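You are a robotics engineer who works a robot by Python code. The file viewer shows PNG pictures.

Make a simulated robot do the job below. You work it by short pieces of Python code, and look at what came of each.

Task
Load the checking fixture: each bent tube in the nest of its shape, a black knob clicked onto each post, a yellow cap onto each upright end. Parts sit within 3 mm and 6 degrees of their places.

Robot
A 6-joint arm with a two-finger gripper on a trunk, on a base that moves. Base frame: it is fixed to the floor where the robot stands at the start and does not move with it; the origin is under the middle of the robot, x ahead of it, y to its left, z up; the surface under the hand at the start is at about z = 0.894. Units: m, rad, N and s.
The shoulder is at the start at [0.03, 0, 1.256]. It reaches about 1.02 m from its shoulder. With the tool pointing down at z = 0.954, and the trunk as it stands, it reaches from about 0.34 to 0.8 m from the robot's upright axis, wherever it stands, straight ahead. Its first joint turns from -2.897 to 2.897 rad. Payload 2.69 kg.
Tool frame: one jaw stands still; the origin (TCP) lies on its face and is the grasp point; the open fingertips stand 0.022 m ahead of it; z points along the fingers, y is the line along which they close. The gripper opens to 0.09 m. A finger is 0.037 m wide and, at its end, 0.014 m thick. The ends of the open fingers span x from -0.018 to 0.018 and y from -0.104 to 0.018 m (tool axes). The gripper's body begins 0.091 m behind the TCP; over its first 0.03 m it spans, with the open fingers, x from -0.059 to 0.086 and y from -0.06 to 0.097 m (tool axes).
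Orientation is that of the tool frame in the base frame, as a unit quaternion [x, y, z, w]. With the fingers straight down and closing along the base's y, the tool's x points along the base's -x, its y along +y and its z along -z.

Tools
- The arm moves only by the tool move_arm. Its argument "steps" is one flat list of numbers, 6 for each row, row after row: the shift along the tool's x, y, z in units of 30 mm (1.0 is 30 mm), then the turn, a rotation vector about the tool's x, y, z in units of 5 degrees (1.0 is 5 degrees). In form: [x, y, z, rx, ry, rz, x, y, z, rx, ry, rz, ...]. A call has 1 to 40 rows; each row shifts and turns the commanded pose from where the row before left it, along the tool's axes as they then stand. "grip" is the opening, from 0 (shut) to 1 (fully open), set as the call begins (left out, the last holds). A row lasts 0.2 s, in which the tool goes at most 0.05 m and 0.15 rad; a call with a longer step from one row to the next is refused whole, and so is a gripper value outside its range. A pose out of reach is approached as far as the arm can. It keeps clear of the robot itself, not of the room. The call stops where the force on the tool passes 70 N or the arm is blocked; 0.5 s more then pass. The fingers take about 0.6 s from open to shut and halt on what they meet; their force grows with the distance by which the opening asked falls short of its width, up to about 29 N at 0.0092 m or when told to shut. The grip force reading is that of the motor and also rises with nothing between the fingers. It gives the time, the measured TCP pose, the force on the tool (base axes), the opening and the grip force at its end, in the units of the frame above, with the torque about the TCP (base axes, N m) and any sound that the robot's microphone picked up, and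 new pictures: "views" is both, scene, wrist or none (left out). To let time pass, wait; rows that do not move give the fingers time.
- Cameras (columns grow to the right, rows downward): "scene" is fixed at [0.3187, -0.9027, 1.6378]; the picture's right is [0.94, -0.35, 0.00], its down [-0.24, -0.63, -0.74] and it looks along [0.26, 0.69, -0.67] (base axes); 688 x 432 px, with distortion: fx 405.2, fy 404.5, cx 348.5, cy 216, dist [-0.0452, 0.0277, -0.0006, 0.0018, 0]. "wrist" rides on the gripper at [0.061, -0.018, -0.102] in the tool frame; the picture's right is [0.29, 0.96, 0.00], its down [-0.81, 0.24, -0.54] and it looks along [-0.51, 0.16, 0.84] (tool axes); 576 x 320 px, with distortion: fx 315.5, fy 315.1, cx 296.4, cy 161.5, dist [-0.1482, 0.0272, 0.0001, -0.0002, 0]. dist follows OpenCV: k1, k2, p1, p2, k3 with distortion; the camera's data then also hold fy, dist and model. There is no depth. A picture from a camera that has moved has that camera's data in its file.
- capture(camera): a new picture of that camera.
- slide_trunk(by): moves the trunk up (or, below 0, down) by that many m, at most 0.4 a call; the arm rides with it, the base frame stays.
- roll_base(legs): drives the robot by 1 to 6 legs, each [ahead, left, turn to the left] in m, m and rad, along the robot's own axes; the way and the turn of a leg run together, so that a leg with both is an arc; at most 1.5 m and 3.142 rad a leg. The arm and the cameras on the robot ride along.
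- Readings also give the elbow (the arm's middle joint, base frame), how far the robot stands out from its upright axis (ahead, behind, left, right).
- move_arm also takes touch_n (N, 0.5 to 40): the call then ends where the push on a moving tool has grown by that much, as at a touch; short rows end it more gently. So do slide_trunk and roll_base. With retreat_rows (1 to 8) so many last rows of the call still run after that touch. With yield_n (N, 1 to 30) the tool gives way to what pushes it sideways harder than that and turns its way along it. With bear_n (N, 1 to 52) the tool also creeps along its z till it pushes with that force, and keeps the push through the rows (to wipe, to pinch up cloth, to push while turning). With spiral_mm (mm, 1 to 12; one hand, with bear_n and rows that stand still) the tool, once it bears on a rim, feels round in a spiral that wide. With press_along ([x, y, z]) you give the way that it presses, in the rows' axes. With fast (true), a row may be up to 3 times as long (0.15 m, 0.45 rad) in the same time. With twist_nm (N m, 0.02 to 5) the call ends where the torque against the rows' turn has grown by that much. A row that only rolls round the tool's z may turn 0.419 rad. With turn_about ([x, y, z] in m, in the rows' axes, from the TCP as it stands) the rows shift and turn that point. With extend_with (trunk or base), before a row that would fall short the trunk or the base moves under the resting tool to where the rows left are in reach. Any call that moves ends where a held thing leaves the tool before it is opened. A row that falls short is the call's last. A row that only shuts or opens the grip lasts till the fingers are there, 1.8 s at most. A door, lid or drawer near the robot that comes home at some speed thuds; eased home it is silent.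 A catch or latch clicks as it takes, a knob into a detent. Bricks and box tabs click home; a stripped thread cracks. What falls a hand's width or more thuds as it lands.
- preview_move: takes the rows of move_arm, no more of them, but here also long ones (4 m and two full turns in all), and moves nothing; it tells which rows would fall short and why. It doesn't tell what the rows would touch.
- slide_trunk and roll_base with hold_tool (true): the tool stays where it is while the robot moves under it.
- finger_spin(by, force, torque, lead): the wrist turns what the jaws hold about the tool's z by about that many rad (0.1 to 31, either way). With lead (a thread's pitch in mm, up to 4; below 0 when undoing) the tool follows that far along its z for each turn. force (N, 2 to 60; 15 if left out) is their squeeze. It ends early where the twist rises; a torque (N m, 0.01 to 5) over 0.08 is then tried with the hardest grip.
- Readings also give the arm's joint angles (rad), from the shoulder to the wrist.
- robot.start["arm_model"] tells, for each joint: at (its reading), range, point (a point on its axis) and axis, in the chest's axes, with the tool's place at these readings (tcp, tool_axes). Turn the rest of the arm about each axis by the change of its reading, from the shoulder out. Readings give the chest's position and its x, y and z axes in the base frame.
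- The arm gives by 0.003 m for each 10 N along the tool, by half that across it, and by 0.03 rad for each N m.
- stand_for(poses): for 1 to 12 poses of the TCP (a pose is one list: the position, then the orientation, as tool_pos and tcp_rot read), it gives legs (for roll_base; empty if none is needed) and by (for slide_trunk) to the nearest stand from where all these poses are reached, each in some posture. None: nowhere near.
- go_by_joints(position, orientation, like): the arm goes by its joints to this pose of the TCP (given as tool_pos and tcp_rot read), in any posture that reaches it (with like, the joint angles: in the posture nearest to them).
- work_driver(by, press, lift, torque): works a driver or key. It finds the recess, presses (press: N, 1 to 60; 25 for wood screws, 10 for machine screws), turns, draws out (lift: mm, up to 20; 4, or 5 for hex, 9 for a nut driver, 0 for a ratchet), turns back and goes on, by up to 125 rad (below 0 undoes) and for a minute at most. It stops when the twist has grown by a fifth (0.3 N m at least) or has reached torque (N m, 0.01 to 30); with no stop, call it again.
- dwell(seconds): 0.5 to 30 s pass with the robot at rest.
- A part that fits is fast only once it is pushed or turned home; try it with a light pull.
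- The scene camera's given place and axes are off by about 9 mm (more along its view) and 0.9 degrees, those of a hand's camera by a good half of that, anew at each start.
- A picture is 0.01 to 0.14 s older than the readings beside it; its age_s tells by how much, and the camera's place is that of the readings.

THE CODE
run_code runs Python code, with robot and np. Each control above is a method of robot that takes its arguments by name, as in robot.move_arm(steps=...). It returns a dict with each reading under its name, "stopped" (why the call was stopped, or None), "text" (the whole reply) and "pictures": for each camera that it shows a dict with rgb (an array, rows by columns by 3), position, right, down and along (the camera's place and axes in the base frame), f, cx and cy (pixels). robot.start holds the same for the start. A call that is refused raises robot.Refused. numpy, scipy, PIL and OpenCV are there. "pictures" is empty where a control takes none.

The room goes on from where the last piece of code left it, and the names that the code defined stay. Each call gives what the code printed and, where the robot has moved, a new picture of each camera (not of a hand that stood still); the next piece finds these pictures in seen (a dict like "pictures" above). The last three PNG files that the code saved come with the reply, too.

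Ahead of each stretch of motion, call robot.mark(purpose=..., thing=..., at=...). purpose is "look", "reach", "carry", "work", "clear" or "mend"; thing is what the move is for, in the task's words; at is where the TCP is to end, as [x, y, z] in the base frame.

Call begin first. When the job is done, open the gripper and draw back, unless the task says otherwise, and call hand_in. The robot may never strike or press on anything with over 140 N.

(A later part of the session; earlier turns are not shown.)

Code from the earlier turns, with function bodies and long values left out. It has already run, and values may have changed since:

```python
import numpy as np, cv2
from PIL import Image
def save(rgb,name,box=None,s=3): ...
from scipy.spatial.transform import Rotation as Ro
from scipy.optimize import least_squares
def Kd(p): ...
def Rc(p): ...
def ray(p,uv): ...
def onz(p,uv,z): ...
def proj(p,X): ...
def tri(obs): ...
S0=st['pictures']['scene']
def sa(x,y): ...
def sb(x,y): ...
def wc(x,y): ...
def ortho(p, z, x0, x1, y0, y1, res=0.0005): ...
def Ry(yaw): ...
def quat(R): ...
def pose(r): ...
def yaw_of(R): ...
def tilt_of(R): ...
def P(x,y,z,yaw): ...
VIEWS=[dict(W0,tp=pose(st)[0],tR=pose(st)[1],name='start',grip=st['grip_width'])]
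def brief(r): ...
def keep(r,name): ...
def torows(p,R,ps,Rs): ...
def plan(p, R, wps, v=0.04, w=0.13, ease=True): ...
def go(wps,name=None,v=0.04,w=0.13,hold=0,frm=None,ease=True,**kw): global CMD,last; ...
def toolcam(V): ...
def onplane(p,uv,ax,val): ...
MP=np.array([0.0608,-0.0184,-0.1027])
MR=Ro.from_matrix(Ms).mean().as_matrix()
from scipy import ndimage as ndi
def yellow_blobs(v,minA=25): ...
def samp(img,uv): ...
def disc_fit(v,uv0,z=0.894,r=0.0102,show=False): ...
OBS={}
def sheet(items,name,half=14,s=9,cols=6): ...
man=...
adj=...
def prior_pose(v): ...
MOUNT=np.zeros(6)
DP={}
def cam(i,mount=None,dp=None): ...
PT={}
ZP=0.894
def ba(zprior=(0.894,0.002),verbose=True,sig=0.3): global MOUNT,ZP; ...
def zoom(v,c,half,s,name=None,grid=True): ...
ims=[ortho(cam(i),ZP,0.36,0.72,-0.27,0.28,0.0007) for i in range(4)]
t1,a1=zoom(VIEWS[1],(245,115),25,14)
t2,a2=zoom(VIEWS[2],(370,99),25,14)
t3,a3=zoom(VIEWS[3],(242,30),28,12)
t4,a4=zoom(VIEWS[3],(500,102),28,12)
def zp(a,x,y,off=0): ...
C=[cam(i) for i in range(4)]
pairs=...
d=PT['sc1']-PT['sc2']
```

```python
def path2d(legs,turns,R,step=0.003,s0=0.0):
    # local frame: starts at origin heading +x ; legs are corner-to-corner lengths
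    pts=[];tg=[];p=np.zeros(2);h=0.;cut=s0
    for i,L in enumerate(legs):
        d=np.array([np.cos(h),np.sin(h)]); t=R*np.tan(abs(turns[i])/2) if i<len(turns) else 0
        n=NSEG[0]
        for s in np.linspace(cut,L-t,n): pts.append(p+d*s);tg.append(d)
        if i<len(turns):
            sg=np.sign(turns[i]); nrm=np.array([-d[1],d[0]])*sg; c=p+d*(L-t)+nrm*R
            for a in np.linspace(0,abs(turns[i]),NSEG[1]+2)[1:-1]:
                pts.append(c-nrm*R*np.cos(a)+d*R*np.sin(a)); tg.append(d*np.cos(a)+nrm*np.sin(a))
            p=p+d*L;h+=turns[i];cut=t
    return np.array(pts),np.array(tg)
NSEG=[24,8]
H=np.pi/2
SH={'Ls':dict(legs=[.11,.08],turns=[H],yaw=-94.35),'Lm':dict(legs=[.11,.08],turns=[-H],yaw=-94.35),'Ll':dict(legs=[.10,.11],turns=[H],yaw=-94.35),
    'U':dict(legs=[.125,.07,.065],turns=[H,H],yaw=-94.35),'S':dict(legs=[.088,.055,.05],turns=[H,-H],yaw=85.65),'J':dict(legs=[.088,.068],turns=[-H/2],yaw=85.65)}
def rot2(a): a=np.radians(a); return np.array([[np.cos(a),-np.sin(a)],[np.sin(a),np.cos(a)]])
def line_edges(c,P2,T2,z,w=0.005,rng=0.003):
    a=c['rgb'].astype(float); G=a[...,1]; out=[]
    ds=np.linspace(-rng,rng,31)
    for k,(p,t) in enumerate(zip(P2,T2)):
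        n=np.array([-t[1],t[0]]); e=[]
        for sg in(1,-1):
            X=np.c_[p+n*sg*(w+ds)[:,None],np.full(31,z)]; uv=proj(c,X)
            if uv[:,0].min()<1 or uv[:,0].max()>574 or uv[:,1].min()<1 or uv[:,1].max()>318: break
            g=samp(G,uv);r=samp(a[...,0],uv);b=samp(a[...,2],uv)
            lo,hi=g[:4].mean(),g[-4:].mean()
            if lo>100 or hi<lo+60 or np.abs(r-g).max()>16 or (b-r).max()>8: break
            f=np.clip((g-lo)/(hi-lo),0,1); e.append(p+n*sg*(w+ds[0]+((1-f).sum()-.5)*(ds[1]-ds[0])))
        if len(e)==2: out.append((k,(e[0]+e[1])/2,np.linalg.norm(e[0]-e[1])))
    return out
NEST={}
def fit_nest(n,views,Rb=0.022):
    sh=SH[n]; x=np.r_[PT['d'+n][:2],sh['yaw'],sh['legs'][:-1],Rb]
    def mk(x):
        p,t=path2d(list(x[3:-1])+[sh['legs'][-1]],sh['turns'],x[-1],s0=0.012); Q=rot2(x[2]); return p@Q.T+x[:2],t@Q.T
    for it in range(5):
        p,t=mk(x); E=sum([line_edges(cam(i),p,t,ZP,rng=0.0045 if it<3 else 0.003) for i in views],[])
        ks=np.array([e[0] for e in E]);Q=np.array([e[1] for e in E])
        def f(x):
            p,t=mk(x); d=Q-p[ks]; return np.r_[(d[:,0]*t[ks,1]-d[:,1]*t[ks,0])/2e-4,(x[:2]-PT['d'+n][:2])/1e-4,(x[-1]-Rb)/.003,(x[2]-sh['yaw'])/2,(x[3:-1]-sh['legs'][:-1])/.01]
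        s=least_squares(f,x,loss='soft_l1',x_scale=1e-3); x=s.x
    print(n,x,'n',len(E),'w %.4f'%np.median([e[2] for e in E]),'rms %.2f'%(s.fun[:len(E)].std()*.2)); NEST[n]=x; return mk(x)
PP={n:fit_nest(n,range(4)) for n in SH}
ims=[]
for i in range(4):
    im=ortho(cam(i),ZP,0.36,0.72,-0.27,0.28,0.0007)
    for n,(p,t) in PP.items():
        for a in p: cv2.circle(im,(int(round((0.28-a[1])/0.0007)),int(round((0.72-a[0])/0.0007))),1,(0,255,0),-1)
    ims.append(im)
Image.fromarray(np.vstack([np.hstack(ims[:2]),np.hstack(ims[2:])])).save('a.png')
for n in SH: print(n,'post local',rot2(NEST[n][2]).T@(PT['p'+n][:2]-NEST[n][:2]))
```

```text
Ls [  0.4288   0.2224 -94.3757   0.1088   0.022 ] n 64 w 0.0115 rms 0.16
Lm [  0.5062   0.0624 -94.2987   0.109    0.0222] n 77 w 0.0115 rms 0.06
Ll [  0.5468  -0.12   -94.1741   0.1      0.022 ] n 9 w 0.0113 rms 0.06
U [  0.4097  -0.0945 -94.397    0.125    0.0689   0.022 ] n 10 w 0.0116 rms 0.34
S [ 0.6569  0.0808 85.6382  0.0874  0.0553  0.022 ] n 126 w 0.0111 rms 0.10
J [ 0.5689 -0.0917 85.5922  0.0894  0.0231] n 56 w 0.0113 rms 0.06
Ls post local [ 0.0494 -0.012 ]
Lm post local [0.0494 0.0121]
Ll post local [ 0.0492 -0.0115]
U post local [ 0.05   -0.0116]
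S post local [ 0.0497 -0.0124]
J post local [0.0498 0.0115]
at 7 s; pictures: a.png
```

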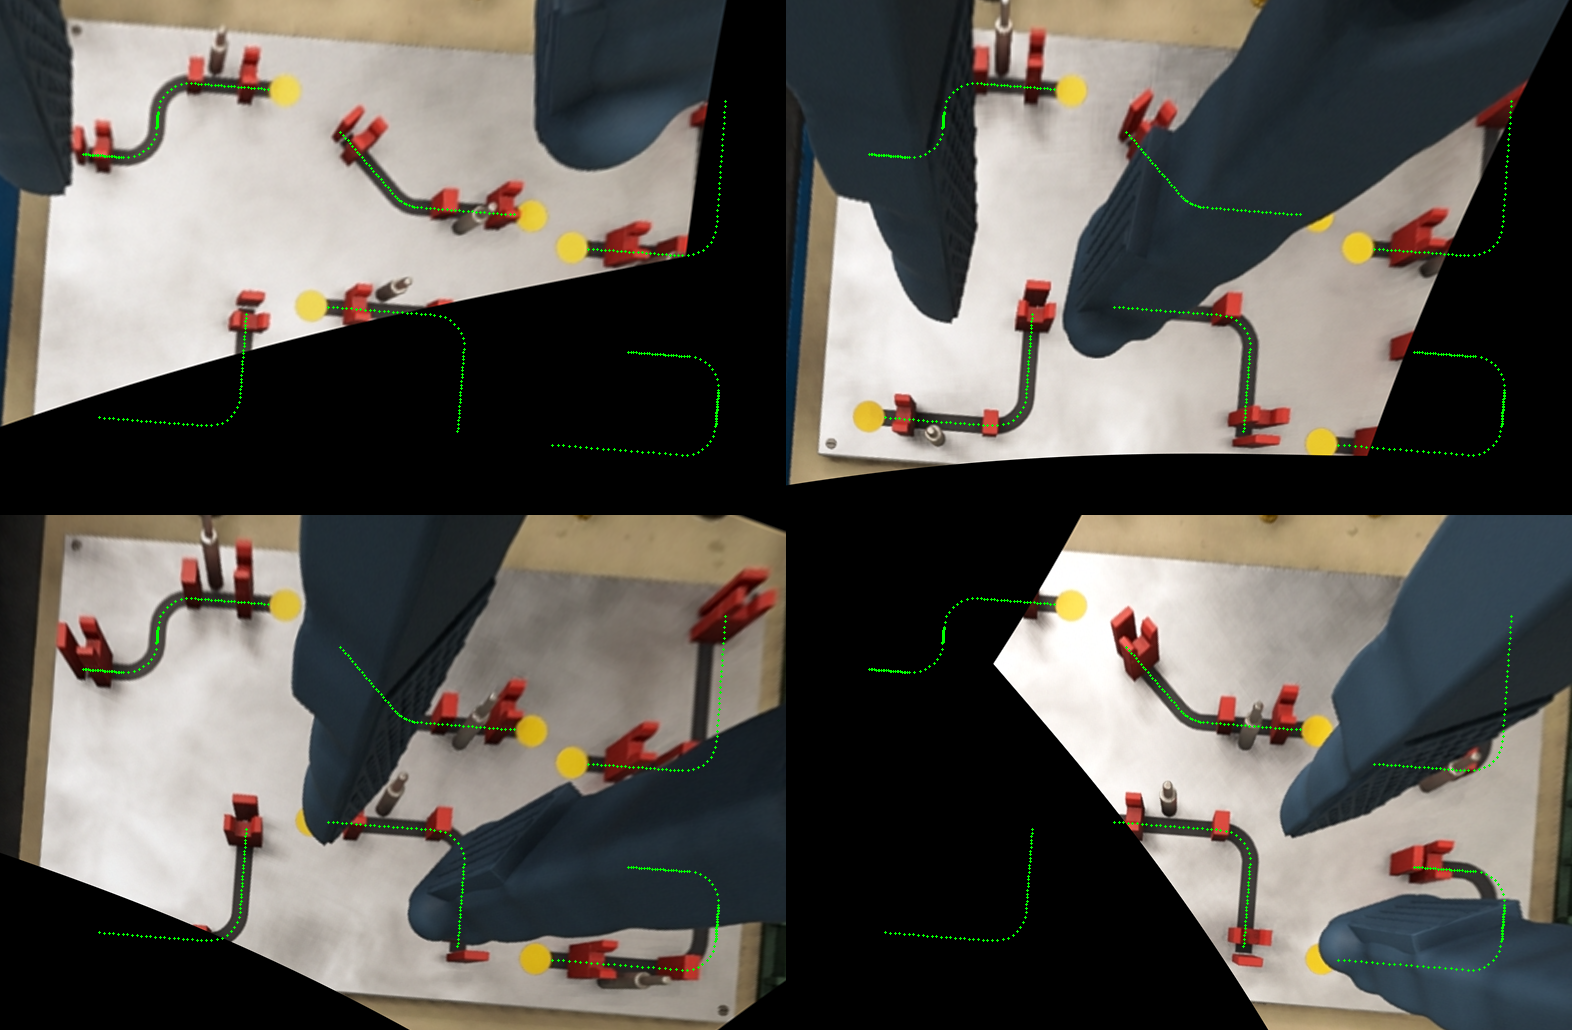

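```python
SH['Ll']['legs']=[.086,.11];SH['U']['legs']=[.117,.069,.065];SH['Ls']['legs']=[.107,.083];SH['Lm']['legs']=[.109,.083]
PP={n:fit_nest(n,range(4)) for n in SH}
# scene camera: average several frames for a cleaner picture
fr=[robot.capture(camera='scene')['pictures']['scene']['rgb'].astype(float) for _ in range(4)]
S1=dict(S0,rgb=np.mean(fr,0).astype(np.uint8))
kn=lambda o: tri([(cam(i),uv) for i,uv in o])[0]
K1=kn([(0,wc(534,477)),(1,wc(666,710)),(2,wc(1131,669))]);K2=kn([(0,wc(526,560)),(2,wc(1157,742))]);K3=kn([(0,wc(409,459)),(1,wc(526,712))]);K4=kn([(0,wc(293,474)),(1,wc(404,739)),(3,wc(1358,566))])
print(K1,K2,K3,K4)
sc4=PT['sc3']+PT['sc1']-PT['sc2']
prs=[(PT['dS'],sa(650,273)),(PT['dJ'],sa(595,520)),(PT['sc1'],sa(638,117)),(PT['sc2'],sa(115,196)),(PT['sc3'],sa(241,846)),(sc4,sa(923,708)),(K1,sa(787,168)),(K2,sa(913,137)),(K3,sa(866,243)),(K4,sa(994,315))]
def scam(x,S=S0):
    R=Ro.from_rotvec(x[3:]).as_matrix()@Rc(S0); return dict(S,position=S0['position']+x[:3],right=R[:,0],down=R[:,1],along=R[:,2])
s=least_squares(lambda x:np.r_[((proj(scam(x),[a for a,_ in prs])-np.array([b for _,b in prs]))/0.3).ravel(),x/np.array([.009]*3+[.015]*3)],np.zeros(6),x_scale=1e-3)
SX=s.x;print(SX,(s.fun[:-6]*.3).round(1))
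SC=scam(SX,S0)
im=ortho(SC,0.892,0.28,0.82,-0.72,-0.24,0.0005)
im=np.ascontiguousarray(im)
for x in np.arange(0.30,0.82,0.05): cv2.putText(im,'%.2f'%x,(0,int((0.82-x)/.0005)+4),0,0.45,(255,255,0),1)
for y in np.arange(-0.70,-0.24,0.05): cv2.putText(im,'|%.2f'%y,(int((-0.24-y)/.0005)-2,12),0,0.45,(255,255,0),1)
Image.fromarray(im).save('a.png')
```

```text
Ls [  0.4288   0.2224 -94.372    0.1088   0.022 ] n 63 w 0.0115 rms 0.16
Lm [  0.5062   0.0624 -94.3045   0.109    0.0222] n 77 w 0.0115 rms 0.06
Ll [  0.5469  -0.12   -94.6031   0.0872   0.022 ] n 28 w 0.0109 rms 0.05
U [  0.4097  -0.0945 -94.4634   0.1142   0.0693   0.0224] n 21 w 0.0112 rms 0.06
S [ 0.6569  0.0808 85.6382  0.0874  0.0553  0.022 ] n 126 w 0.0111 rms 0.10
J [ 0.5689 -0.0917 85.5922  0.0894  0.0231] n 56 w 0.0113 rms 0.06
[0.7536 0.1353 0.9028] [0.8245 0.1404 0.9054] [0.7645 0.055  0.9016] [ 0.7996 -0.0218  0.9033]
[ 0.0068  0.019  -0.0059 -0.0135 -0.0024  0.0057] [ 0.6  0.3  0.3  0.6 -0.1 -0.2  0.2 -0.2 -0.4 -0.1  0.2 -0.6  0.4 -0.1 -1.  -0.5  0.1  0.7 -0.3 -0. ]
at 7 s; pictures: a.png
```

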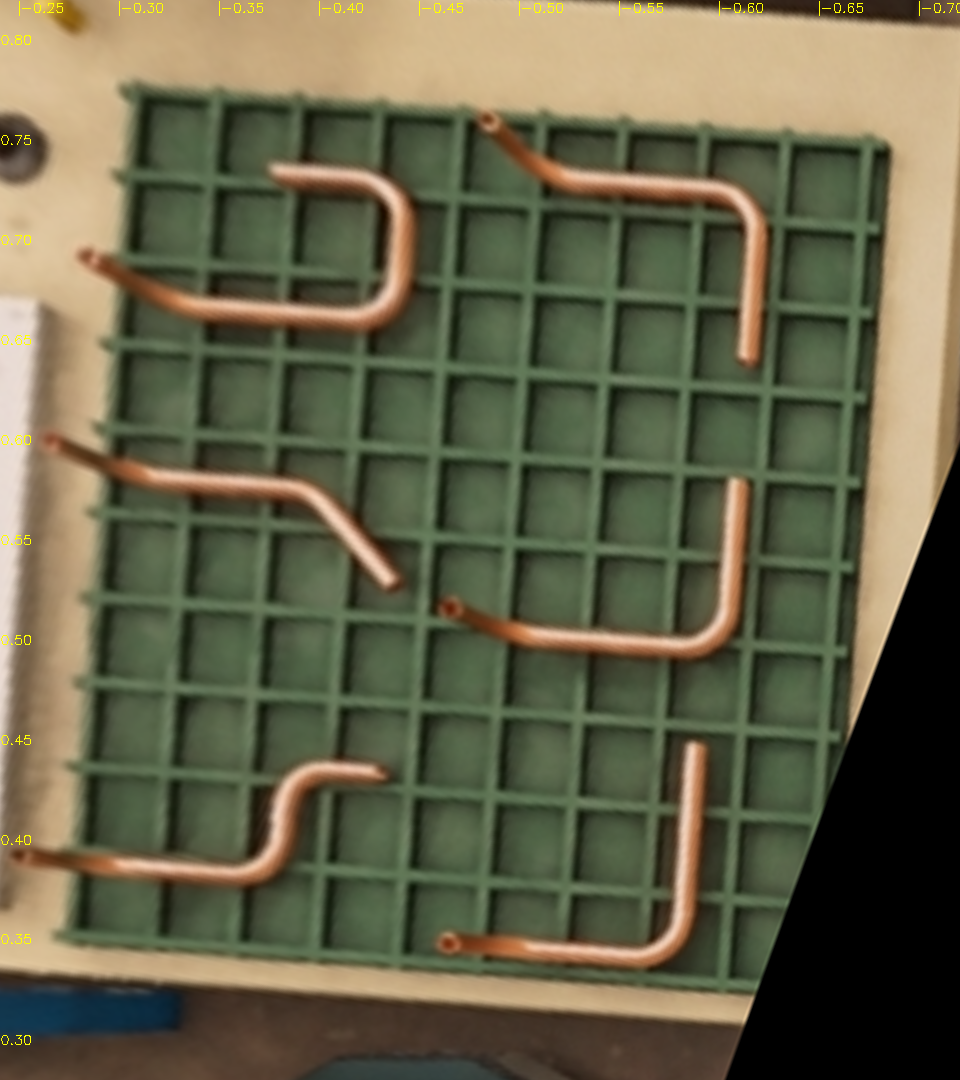

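```python
robot.mark(purpose='reach',thing='bent tube',at=[0.495,-0.267,1.03])
r=robot.roll_base(legs=[[0.025,-0.215,0.0]]); last=r; CMD=None; brief(r); print(r['text'])
def snap(name,n=3):
    global last
    rs=[robot.capture(camera='wrist') for _ in range(n)]
    v=dict(rs[-1]['pictures']['wrist']); v['rgb']=np.round(np.mean([q['pictures']['wrist']['rgb'] for q in rs],0)).astype(np.uint8)
    VIEWS.append(dict(v,tp=pose(last)[0],tR=pose(last)[1],name=name,grip=last['grip_width'])); print('view',len(VIEWS)-1,name,[q['pictures']['wrist']['position'] for q in rs]); return len(VIEWS)-1
i=snap('in4'); save(VIEWS[i]['rgb'],'a.png',None,2.5)
```

```text
t 8.9 p [ 0.4959 -0.2657  1.0308] yaw -71.70 tilt [-0.03  0.16] F [0.7, -0.4, -0.3] T [0.01, 0.0, 0.02] w 0.0312 ff 0.1 stop None {}
t: 8.9
tool_pos: [0.4959, -0.2657, 1.0308]
tcp_rot: [0.586, 0.811, 0.001, -0.001]
contact_force: [0.7, -0.4, -0.3]
wrist_torque: [0.01, 0.0, 0.02]
grip_width: 0.0312
finger_force: 0.1
joint angles: [0.119, 0.524, 0.0, 2.155, 0.009, 0.459, 1.127]
elbow: [0.2931, -0.2436, 1.5881]
trunk travel left (down, up): [-0.325, 0.215]
robot x, y, heading: [0.0251, -0.2143, 0.005]
stands out: [0.587, 0.27, 0.27, 0.27]
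chest position: [0.0285, -0.2161, 1.2559]
chest axes: [[1.0, 0.0017, -0.0029], [-0.0017, 1.0, 0.0006], [0.0029, -0.0006, 1.0]]
view 4 in4 [array([ 0.458 , -0.2145,  1.1331]), array([ 0.458 , -0.2145,  1.1331]), array([ 0.458 , -0.2145,  1.1331])]
at 9 s; pictures: scene, wrist, a.png
```

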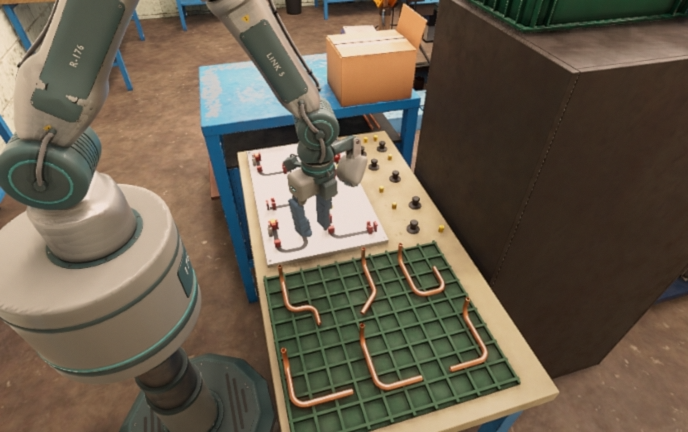

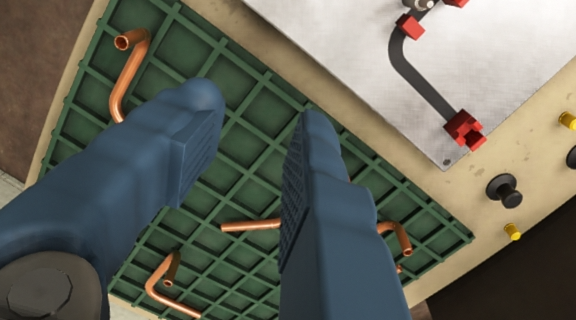

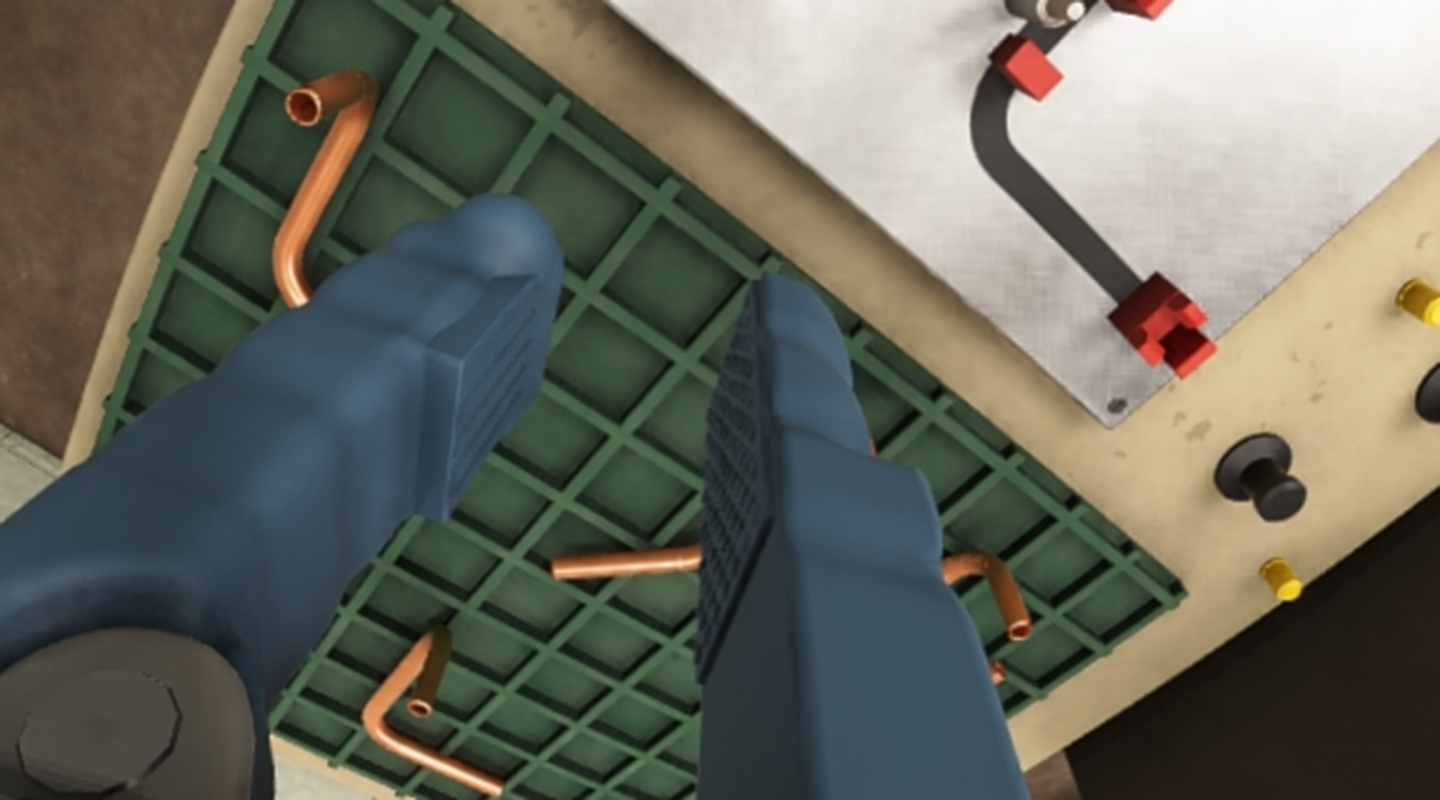

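```python
c=cam(4); print('post',proj(c,PT['pLl']),wc(1076,12),'sc4',proj(c,sc4),wc(1117,406))
print('Ls top',tri([(c,wc(420,708)),(SC,sb(505,430))]),'S top',tri([(c,wc(304,106)),(SC,sb(135,165))]),'U top',tri([(c,wc(1020,631)),(SC,sb(678,67))]))
def preview(wps,frm=None):
    p,R=frm if frm is not None else pose(last)
    print(robot.preview_move(steps=torows(p,R,[np.array(a,float) for a,_ in wps],[b for _,b in wps]))['text'])
preview([((0.504,-0.49,0.99),Ry(-3)),((0.504,-0.49,0.93),Ry(-3)),((0.733,-0.507,0.99),Ry(-3)),((0.733,-0.507,0.93),Ry(-3)),((0.389,-0.285,0.99),Ry(-3)),((0.389,-0.285,0.93),Ry(-3)),((0.348,-0.49,0.93),Ry(-3)),((0.41,-0.09,0.95),Ry(-4)),((0.429,0.227,0.95),Ry(-4)),((0.55,0.,1.02),Ry(86)),((0.657,0.076,0.95),Ry(175.6)),((0.569,-0.097,0.95),Ry(175.6))])
```

```text
post [430.5671   2.6864] (429.9, 4.3) sc4 [447.2334 161.048 ] (446.3, 161.9)
Ls top (array([ 0.5019, -0.495 ,  0.9443]), [array([0.5, 0.4]), array([-0.3,  0.1])]) S top (array([ 0.3873, -0.2951,  0.9439]), [array([0.9, 0.8]), array([-0.3, -0. ])]) U top (array([ 0.666 , -0.3267,  0.9437]), [array([-0.3, -0.2]), array([ 0.1, -0.1])])
every row is in reach
at 9 s; pictures: scene, wrist
```

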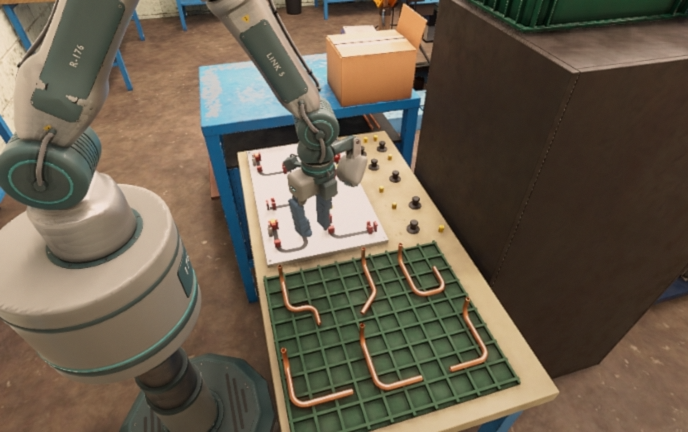

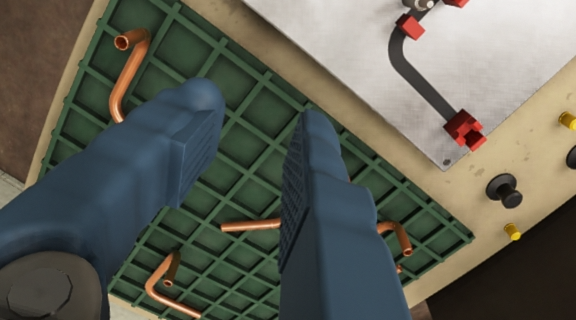

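```python
robot.mark(purpose='reach',thing='bent tube (short L)',at=[0.502,-0.487,0.988])
r=go([((0.499,-0.385,1.012),Ry(-36))],hold=1); i=snap('in5'); save(VIEWS[i]['rgb'],'a.png',None,2.5)
r=go([((0.502,-0.487,0.988),Ry(-3))],hold=1,grip=0.27); i=snap('hovLs'); save(VIEWS[i]['rgb'],'b.png',None,2.5)
```

```text
t 10.5 p [ 0.4988 -0.386   1.0108] yaw -35.89 tilt [0.36 0.  ] F [0.3, -1.0, -0.2] T [0.0, -0.02, 0.01] w 0.0312 ff 0.1 stop None {}
   err mm [-0.2 -1.  -1.2] deg [ 0.   -0.36  0.11] rows 7
view 5 in5 [array([ 0.4376, -0.3658,  1.1131]), array([ 0.4376, -0.3658,  1.1131]), array([ 0.4376, -0.3658,  1.1131])]
t 12.4 p [ 0.5    -0.4873  0.9878] yaw -2.86 tilt [0.23 0.22] F [0.3, -0.3, 0.6] T [0.03, -0.03, -0.01] w 0.024 ff 0.0 stop None {}
   err mm [-2.  -0.3 -0.2] deg [ 0.22 -0.24  0.14] rows 7
view 6 hovLs [array([ 0.4391, -0.5032,  1.0895]), array([ 0.4391, -0.5032,  1.0895]), array([ 0.4391, -0.5032,  1.0895])]
at 12 s; pictures: scene, wrist, a.png, b.png
```

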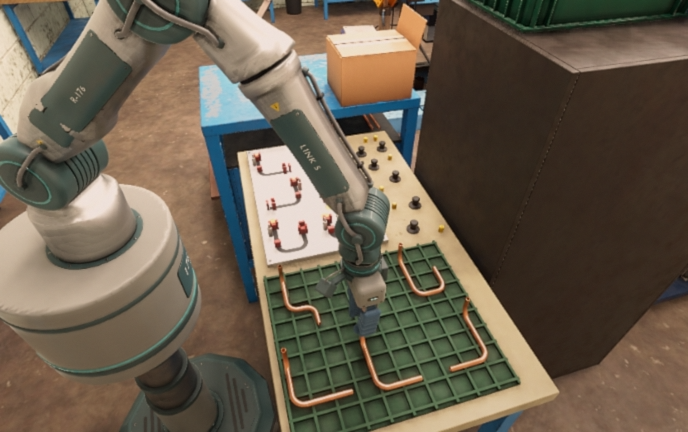

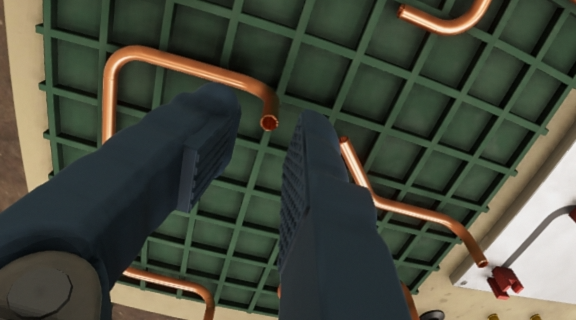

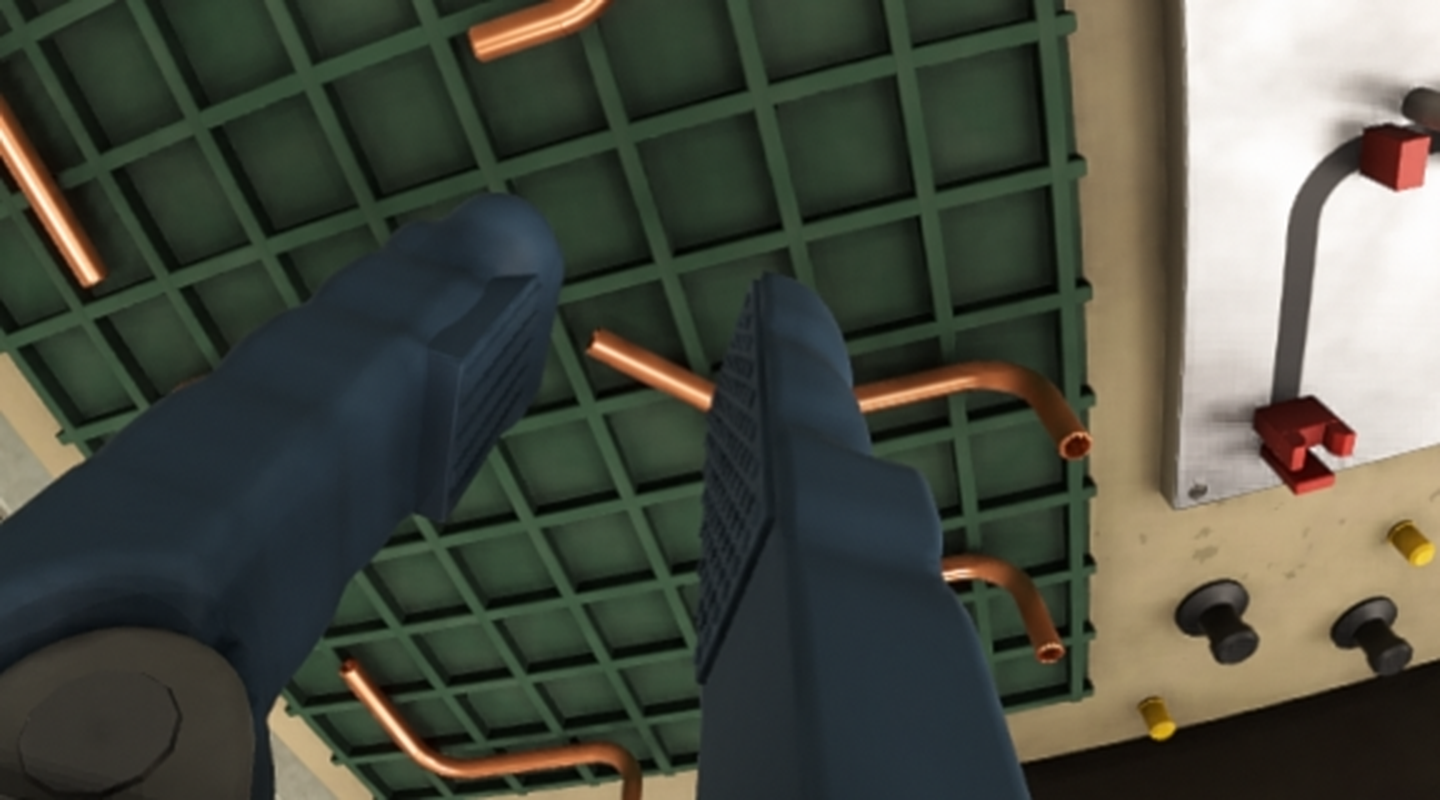

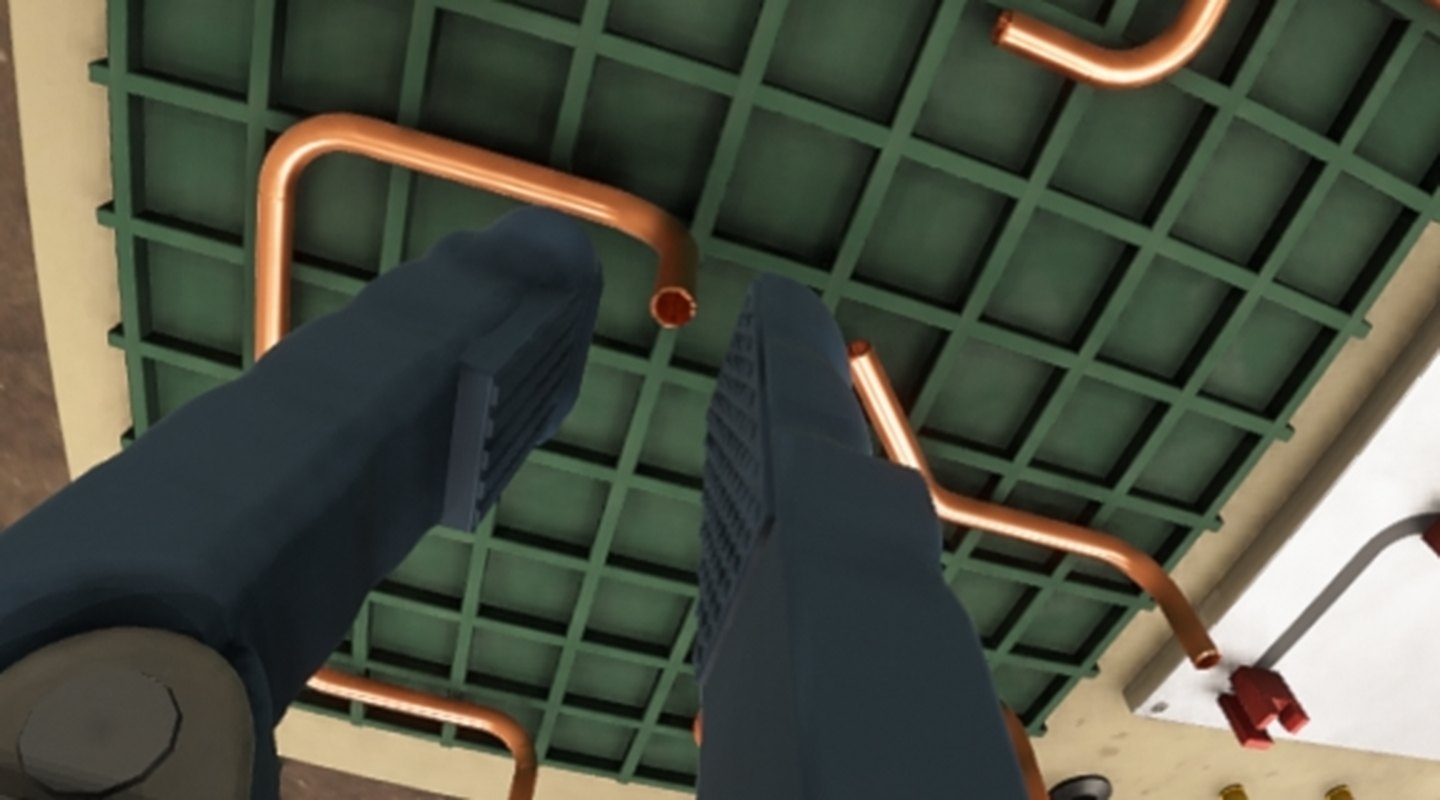

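```python
man={(4,'sc4'):wc(1117,406),(5,'sc4'):wc(1198,492),(6,'sc4'):wc(1160,707),(4,'pLl'):wc(1076,12),
(4,'tLs'):wc(420,708),(6,'tLs'):wc(673,307),(5,'tJ'):wc(1075,445),(6,'tJ'):wc(1208,660),(4,'tU'):wc(1020,631),(5,'tU'):wc(1050,653),(4,'tS'):wc(304,106),
(4,'k6'):wc(1281,500),(5,'k6'):wc(1235,645),(5,'k5'):wc(1390,658),(3,'k5'):wc(1152,723),(4,'c6'):wc(1289,588),(5,'c6'):wc(1161,728),(5,'c5'):wc(1424,553),(3,'c5'):wc(1088,659),(2,'c5'):wc(638,786)}
sheet([(f'{i} {n}',VIEWS[i],uv) for (i,n),uv in man.items()],'a.png')
# tray grid: ortho of three views
ims=[ortho(cam(i),0.887,0.32,0.8,-0.7,-0.2,0.001) for i in (4,5,6)]
Image.fromarray(np.hstack(ims)).save('b.png')
```

```text
at 12 s; pictures: a.png, b.png
```

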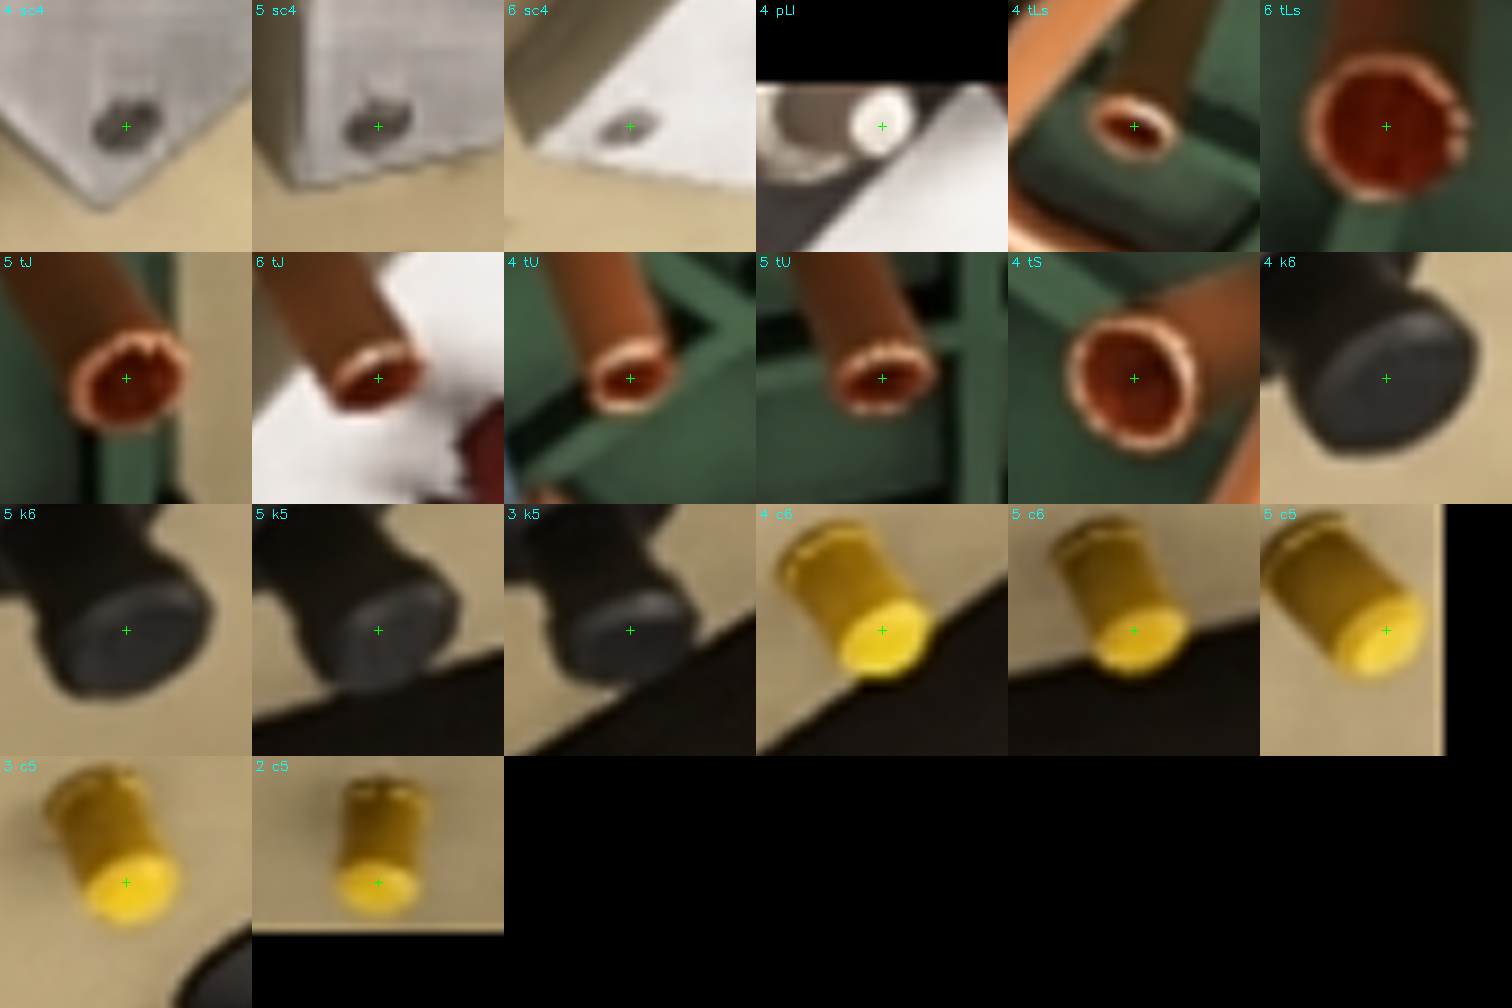

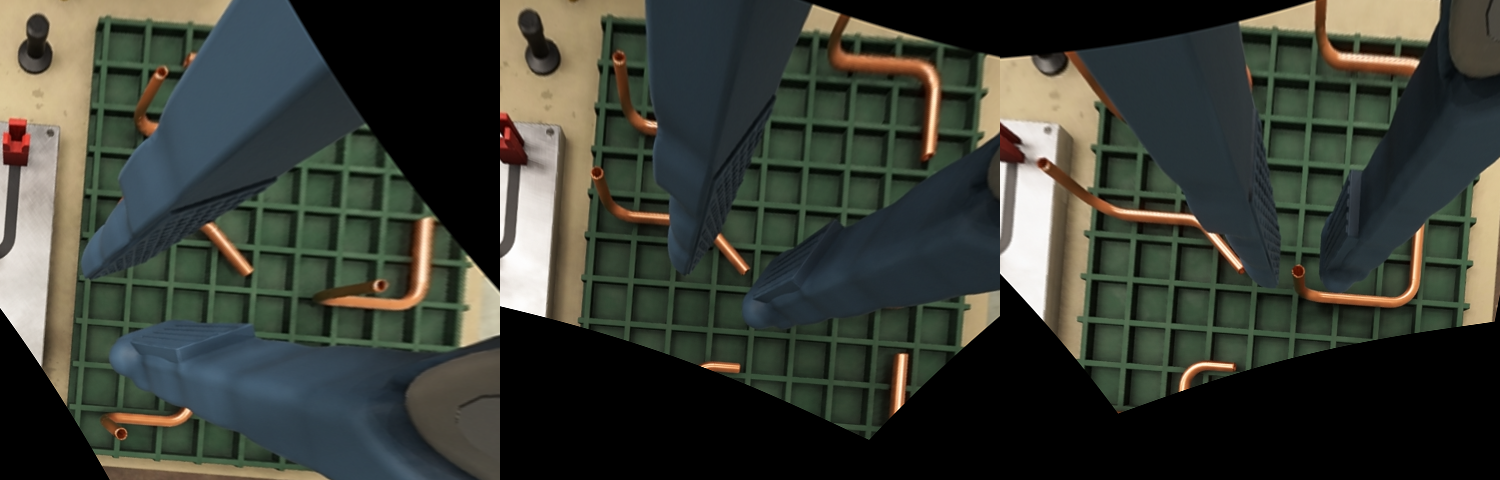

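```python
adj={(4,'sc4'):(1,0),(5,'sc4'):(1,0),(6,'sc4'):(-1,2),(4,'pLl'):(0,-4),(4,'tLs'):(-1,2),(6,'tLs'):(1,2),(5,'tJ'):(2,3),(6,'tJ'):(-1,-1),(4,'tU'):(2,-2),(5,'tU'):(2,0),(4,'tS'):(-1,3),
(4,'k6'):(5,4),(5,'k6'):(3,9),(5,'k5'):(9,8),(3,'k5'):(0,6),(4,'c6'):(3,8),(5,'c6'):(8,9),(5,'c5'):(-3,8),(3,'c5'):(7,9),(2,'c5'):(0,7)}
for k,uv in man.items():
    if k[1]!='tS': OBS[k]=np.array(uv)+np.array(adj[k])/9
ba()
RT=0.005
def tube_local(n,legs=None,h=0.055,Rb=0.022):
    sh=SH[n]; legs=legs if legs is not None else list(NEST[n][3:-1])+[sh['legs'][-1]]
    p,t=path2d(legs,sh['turns'],Rb,s0=Rb); p=np.c_[p,np.zeros(len(p))];t=np.c_[t,np.zeros(len(t))]
    zs=np.linspace(h-0.002,Rb,12); a=np.linspace(0,H,10)[1:-1]
    pu=np.r_[np.c_[0*zs,0*zs,zs],np.c_[Rb-Rb*np.cos(a),0*a,Rb-Rb*np.sin(a)]]; tu=np.r_[np.tile([0,0,-1.],(12,1)),np.c_[np.sin(a),0*a,-np.cos(a)]]
    return np.r_[pu,p],np.r_[tu,t]
def copper(c):
    r,g,b=c[...,0],c[...,1],c[...,2]
    return (r>g*1.1+4)&(g>=b)&(g>0.36*r)&(r>b*1.35)&(g>1.08*b)
def tube_edges(c,Pw,Tw,rng=3.0):
    a=c['rgb'].astype(float); out=[]; Hh,Ww=a.shape[:2]
    D=Pw-c['position']; N=np.cross(Tw,D); N/=np.linalg.norm(N,axis=1,keepdims=True)
    U0=proj(c,Pw);U1=proj(c,Pw+RT*N);UT=proj(c,Pw+1e-4*Tw)-U0
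    for k in range(len(Pw)):
        if D[k]@c['along']<0.03: continue
        tt=UT[k]/np.linalg.norm(UT[k]); nn=np.array([-tt[1],tt[0]]); w=(U1[k]-U0[k])@nn
        if w<0: nn=-nn;w=-w
        ds=np.arange(-w-rng-2.5,w+rng+2.5,0.25); uv=U0[k]+ds[:,None]*nn
        if uv[:,0].min()<1 or uv[:,0].max()>Ww-2 or uv[:,1].min()<1 or uv[:,1].max()>Hh-2: continue
        col=np.stack([samp(a[...,j],uv) for j in range(3)],1)
        m=copper(col); L,nl=ndi.label(ndi.binary_closing(np.pad(m,8),np.ones(9))[8:-8])
        if not nl: continue
        j=np.argmax(np.bincount(L)[1:])+1; idx=np.nonzero(L==j)[0]; i0,i1=idx[0],idx[-1]
        if i0<7 or i1>len(ds)-8 or abs((i1-i0)*.25-2*w)>max(3.0,0.3*w): continue
        e=[]
        for ie,sg in((i0,-1),(i1,1)):
            lo,hi=ie-sg*9,ie+sg*7
            if not(0<=lo<len(ds)): break
            seg=col[np.arange(lo,hi+sg,sg)]; q=seg[:,0]-0.5*seg[:,1]-0.5*seg[:,2]
            fi,bo=q[:2].mean(),q[-2:].mean()
            if fi-bo<12: break
            f=np.clip((q-bo)/(fi-bo),0,1); e.append(ds[lo]+sg*(f.sum()-.5)*.25)
        if len(e)<2 or abs((e[1]-e[0])-2*w)>max(1.6,0.14*w): continue
        out.append((k,U0[k]+nn*(e[0]+e[1])/2,nn,(e[1]-e[0])/(2*w)*RT))
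    return out
def tpose(x):  # x,y,z,yaw,pitch,roll (deg)
    return x[:3],Ro.from_euler('ZYX',x[3:6],degrees=True).as_matrix()
HT=0.055
def fit_tube(n,cams,x0,sig,tops=(),free_shape=False,its=(7,4,2.5,2.5),extra=None,show=None):
    legs0=np.array(list(NEST[n][3:-1])); x0=np.r_[x0,legs0,0.022,HT]; x=x0.copy()
    sg=np.r_[sig,[0.003 if free_shape else 1e-5]*(len(legs0)+2)]
    def mk(x):
        p,t=tube_local(n,list(x[6:-2])+[SH[n]['legs'][-1]-0.003],x[-1],x[-2]); o,R=tpose(x); return p@R.T+o,t@R.T
    for rng in its:
        Pw,Tw=mk(x); E=[tube_edges(c,Pw,Tw,rng) for c in cams]
        def f(x):
            Pw,Tw=mk(x); r=[]
            for c,e in zip(cams,E):
                if e: r.append(((proj(c,Pw[[a[0] for a in e]]).reshape(-1,2)-np.array([a[1] for a in e]))*np.array([a[2] for a in e])).sum(1)/0.5)
            o,R=tpose(x)
            for c,uv in tops: r.append((proj(c,o+R[:,2]*x[-1])-uv)/0.2)
            if extra: r.append(extra(x))
            return np.concatenate(r+[(x-x0)/sg])
        s=least_squares(f,x,loss='soft_l1',x_scale=np.r_[[1e-3]*3,[1]*3,[1e-3]*(len(x)-6)]); x=s.x
    ne=sum(map(len,E)); sd=np.sqrt(np.diag(np.linalg.inv(s.jac.T@s.jac)))
    print(n,'pose',x[:3],x[3:6].round(2),'shape',x[6:],'sd',(sd[:3]*1e3).round(2),sd[3:6].round(2),'n',[len(e) for e in E],'r %.4f'%np.median([a[3] for e in E for a in e]),'rms px %.2f'%(s.fun[:ne].std()*.5))
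    if show:
        Pw,Tw=mk(x); ims=[]
        for c,e in zip(cams,E):
            S=2.5 if len(cams)==1 else 1.6; im=cv2.resize(c['rgb'],None,fx=S,fy=S,interpolation=cv2.INTER_CUBIC)
            for u in proj(c,Pw):
                if abs(u).max()<2000: cv2.circle(im,tuple(np.round((u+.5)*S-.5).astype(int)),1,(0,255,255),-1)
            for a in e: cv2.circle(im,tuple(np.round((a[1]+.5)*S-.5).astype(int)),1,(0,0,255),-1)
            ims.append(im)
        Image.fromarray(np.vstack(ims)).save(show)
    return x
xLs=fit_tube('Ls',[cam(4),cam(6)],[0.502,-0.495,0.89,-93,0,0],[.005,.005,.005,5,.3,.3],tops=[(cam(i),OBS[(i,'tLs')]) for i in(4,6)],free_shape=True,show='a.png')
xJ=fit_tube('J',[cam(4),cam(5),cam(6)],[0.583,-0.305,0.89,-93,0,0],[.005,.005,.005,5,.3,.3],tops=[(cam(i),OBS[(i,'tJ')]) for i in(5,6)],free_shape=True,show='b.png')
```

```text
mount mm [ 6.5   0.07 -7.34] +- [0.8  0.64 2.15] deg [-0.22  0.79 -0.07] +- [0.09 0.11 0.09] zplate 0.8925 +- 0.0021 post 0.9335
rms px 0.09 {}
c5 [ 0.746  -0.1406  0.8946] [0.8 0.9 2.2]
c6 [ 0.8238 -0.2668  0.8944] [1.9 0.9 2.4]
dJ [ 0.5716 -0.0925  0.8925] [0.6 0.7 2.1]
dLl [ 0.5495 -0.121   0.8925] [0.6 0.8 2.1]
dLm [0.508  0.0627 0.8925] [0.7 0.6 2.1]
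dLs [0.4299 0.2239 0.8925] [0.7 0.6 2.1]
dS [0.6599 0.0815 0.8925] [0.7 0.6 2.1]
dU [ 0.4111 -0.0956  0.8925] [0.5 0.7 2.1]
k5 [ 0.8074 -0.1513  0.9034] [1.  1.  2.2]
k6 [ 0.758  -0.2362  0.9029] [1.4 0.9 2.3]
pJ [ 0.5637 -0.0414  0.9335] [0.7 0.6 2.2]
pLl [ 0.5341 -0.1693  0.9335] [0.6 0.7 2.2]
pLm [0.5166 0.0123 0.9335] [0.6 0.5 2.2]
pLs [0.4141 0.1752 0.9335] [0.7 0.6 2.2]
pS [0.6757 0.1305 0.9335] [0.9 0.7 2.2]
pU [ 0.3957 -0.1447  0.9335] [0.6 1.  2.2]
sc1 [0.7017 0.2285 0.8925] [0.9 0.8 2.1]
sc2 [0.4108 0.2504 0.8925] [0.7 0.7 2.1]
sc3 [ 0.3748 -0.2284  0.8925] [0.7 1.2 2.1]
sc4 [ 0.6662 -0.25    0.8925] [0.6 0.7 2.1]
tJ [ 0.5817 -0.3114  0.9446] [0.7 0.7 2.2]
tLs [ 0.5035 -0.4981  0.9452] [0.7 0.6 2.3]
tU [ 0.6697 -0.3278  0.9443] [0.9 0.7 2.2]
0 [ 0.16 -0.15  0.04] [-0.03 -0.01  0.02]
1 [ 0.12 -0.01  0.36] [-0.02 -0.03  0.02]
2 [-0.67  0.07 -0.68] [ 0.05  0.06 -0.03]
3 [0.16 0.2  0.02] [-0.   -0.02 -0.01]
4 [ 0.06 -0.38  0.1 ] [-0.02 -0.04 -0.03]
5 [0.12 0.18 0.1 ] [0.01 0.02 0.02]
6 [-0.1   0.06 -0.01] [ 0.   -0.    0.01]
Ls pose [ 0.5034 -0.4982  0.8954] [-94.48  -0.21  -0.1 ] shape [0.1094 0.0225 0.0498] sd [0.18 0.28 0.6 ] [0.12 0.28 0.21] n [39, 54] r 0.0052 rms px 0.17
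J pose [ 0.582  -0.3113  0.8957] [-93.85   0.04   0.18] shape [0.0893 0.0254 0.0487] sd [0.29 0.19 0.51] [0.24 0.24 0.27] n [27, 51, 18] r 0.0050 rms px 0.19
at 12 s; pictures: a.png, b.png
```

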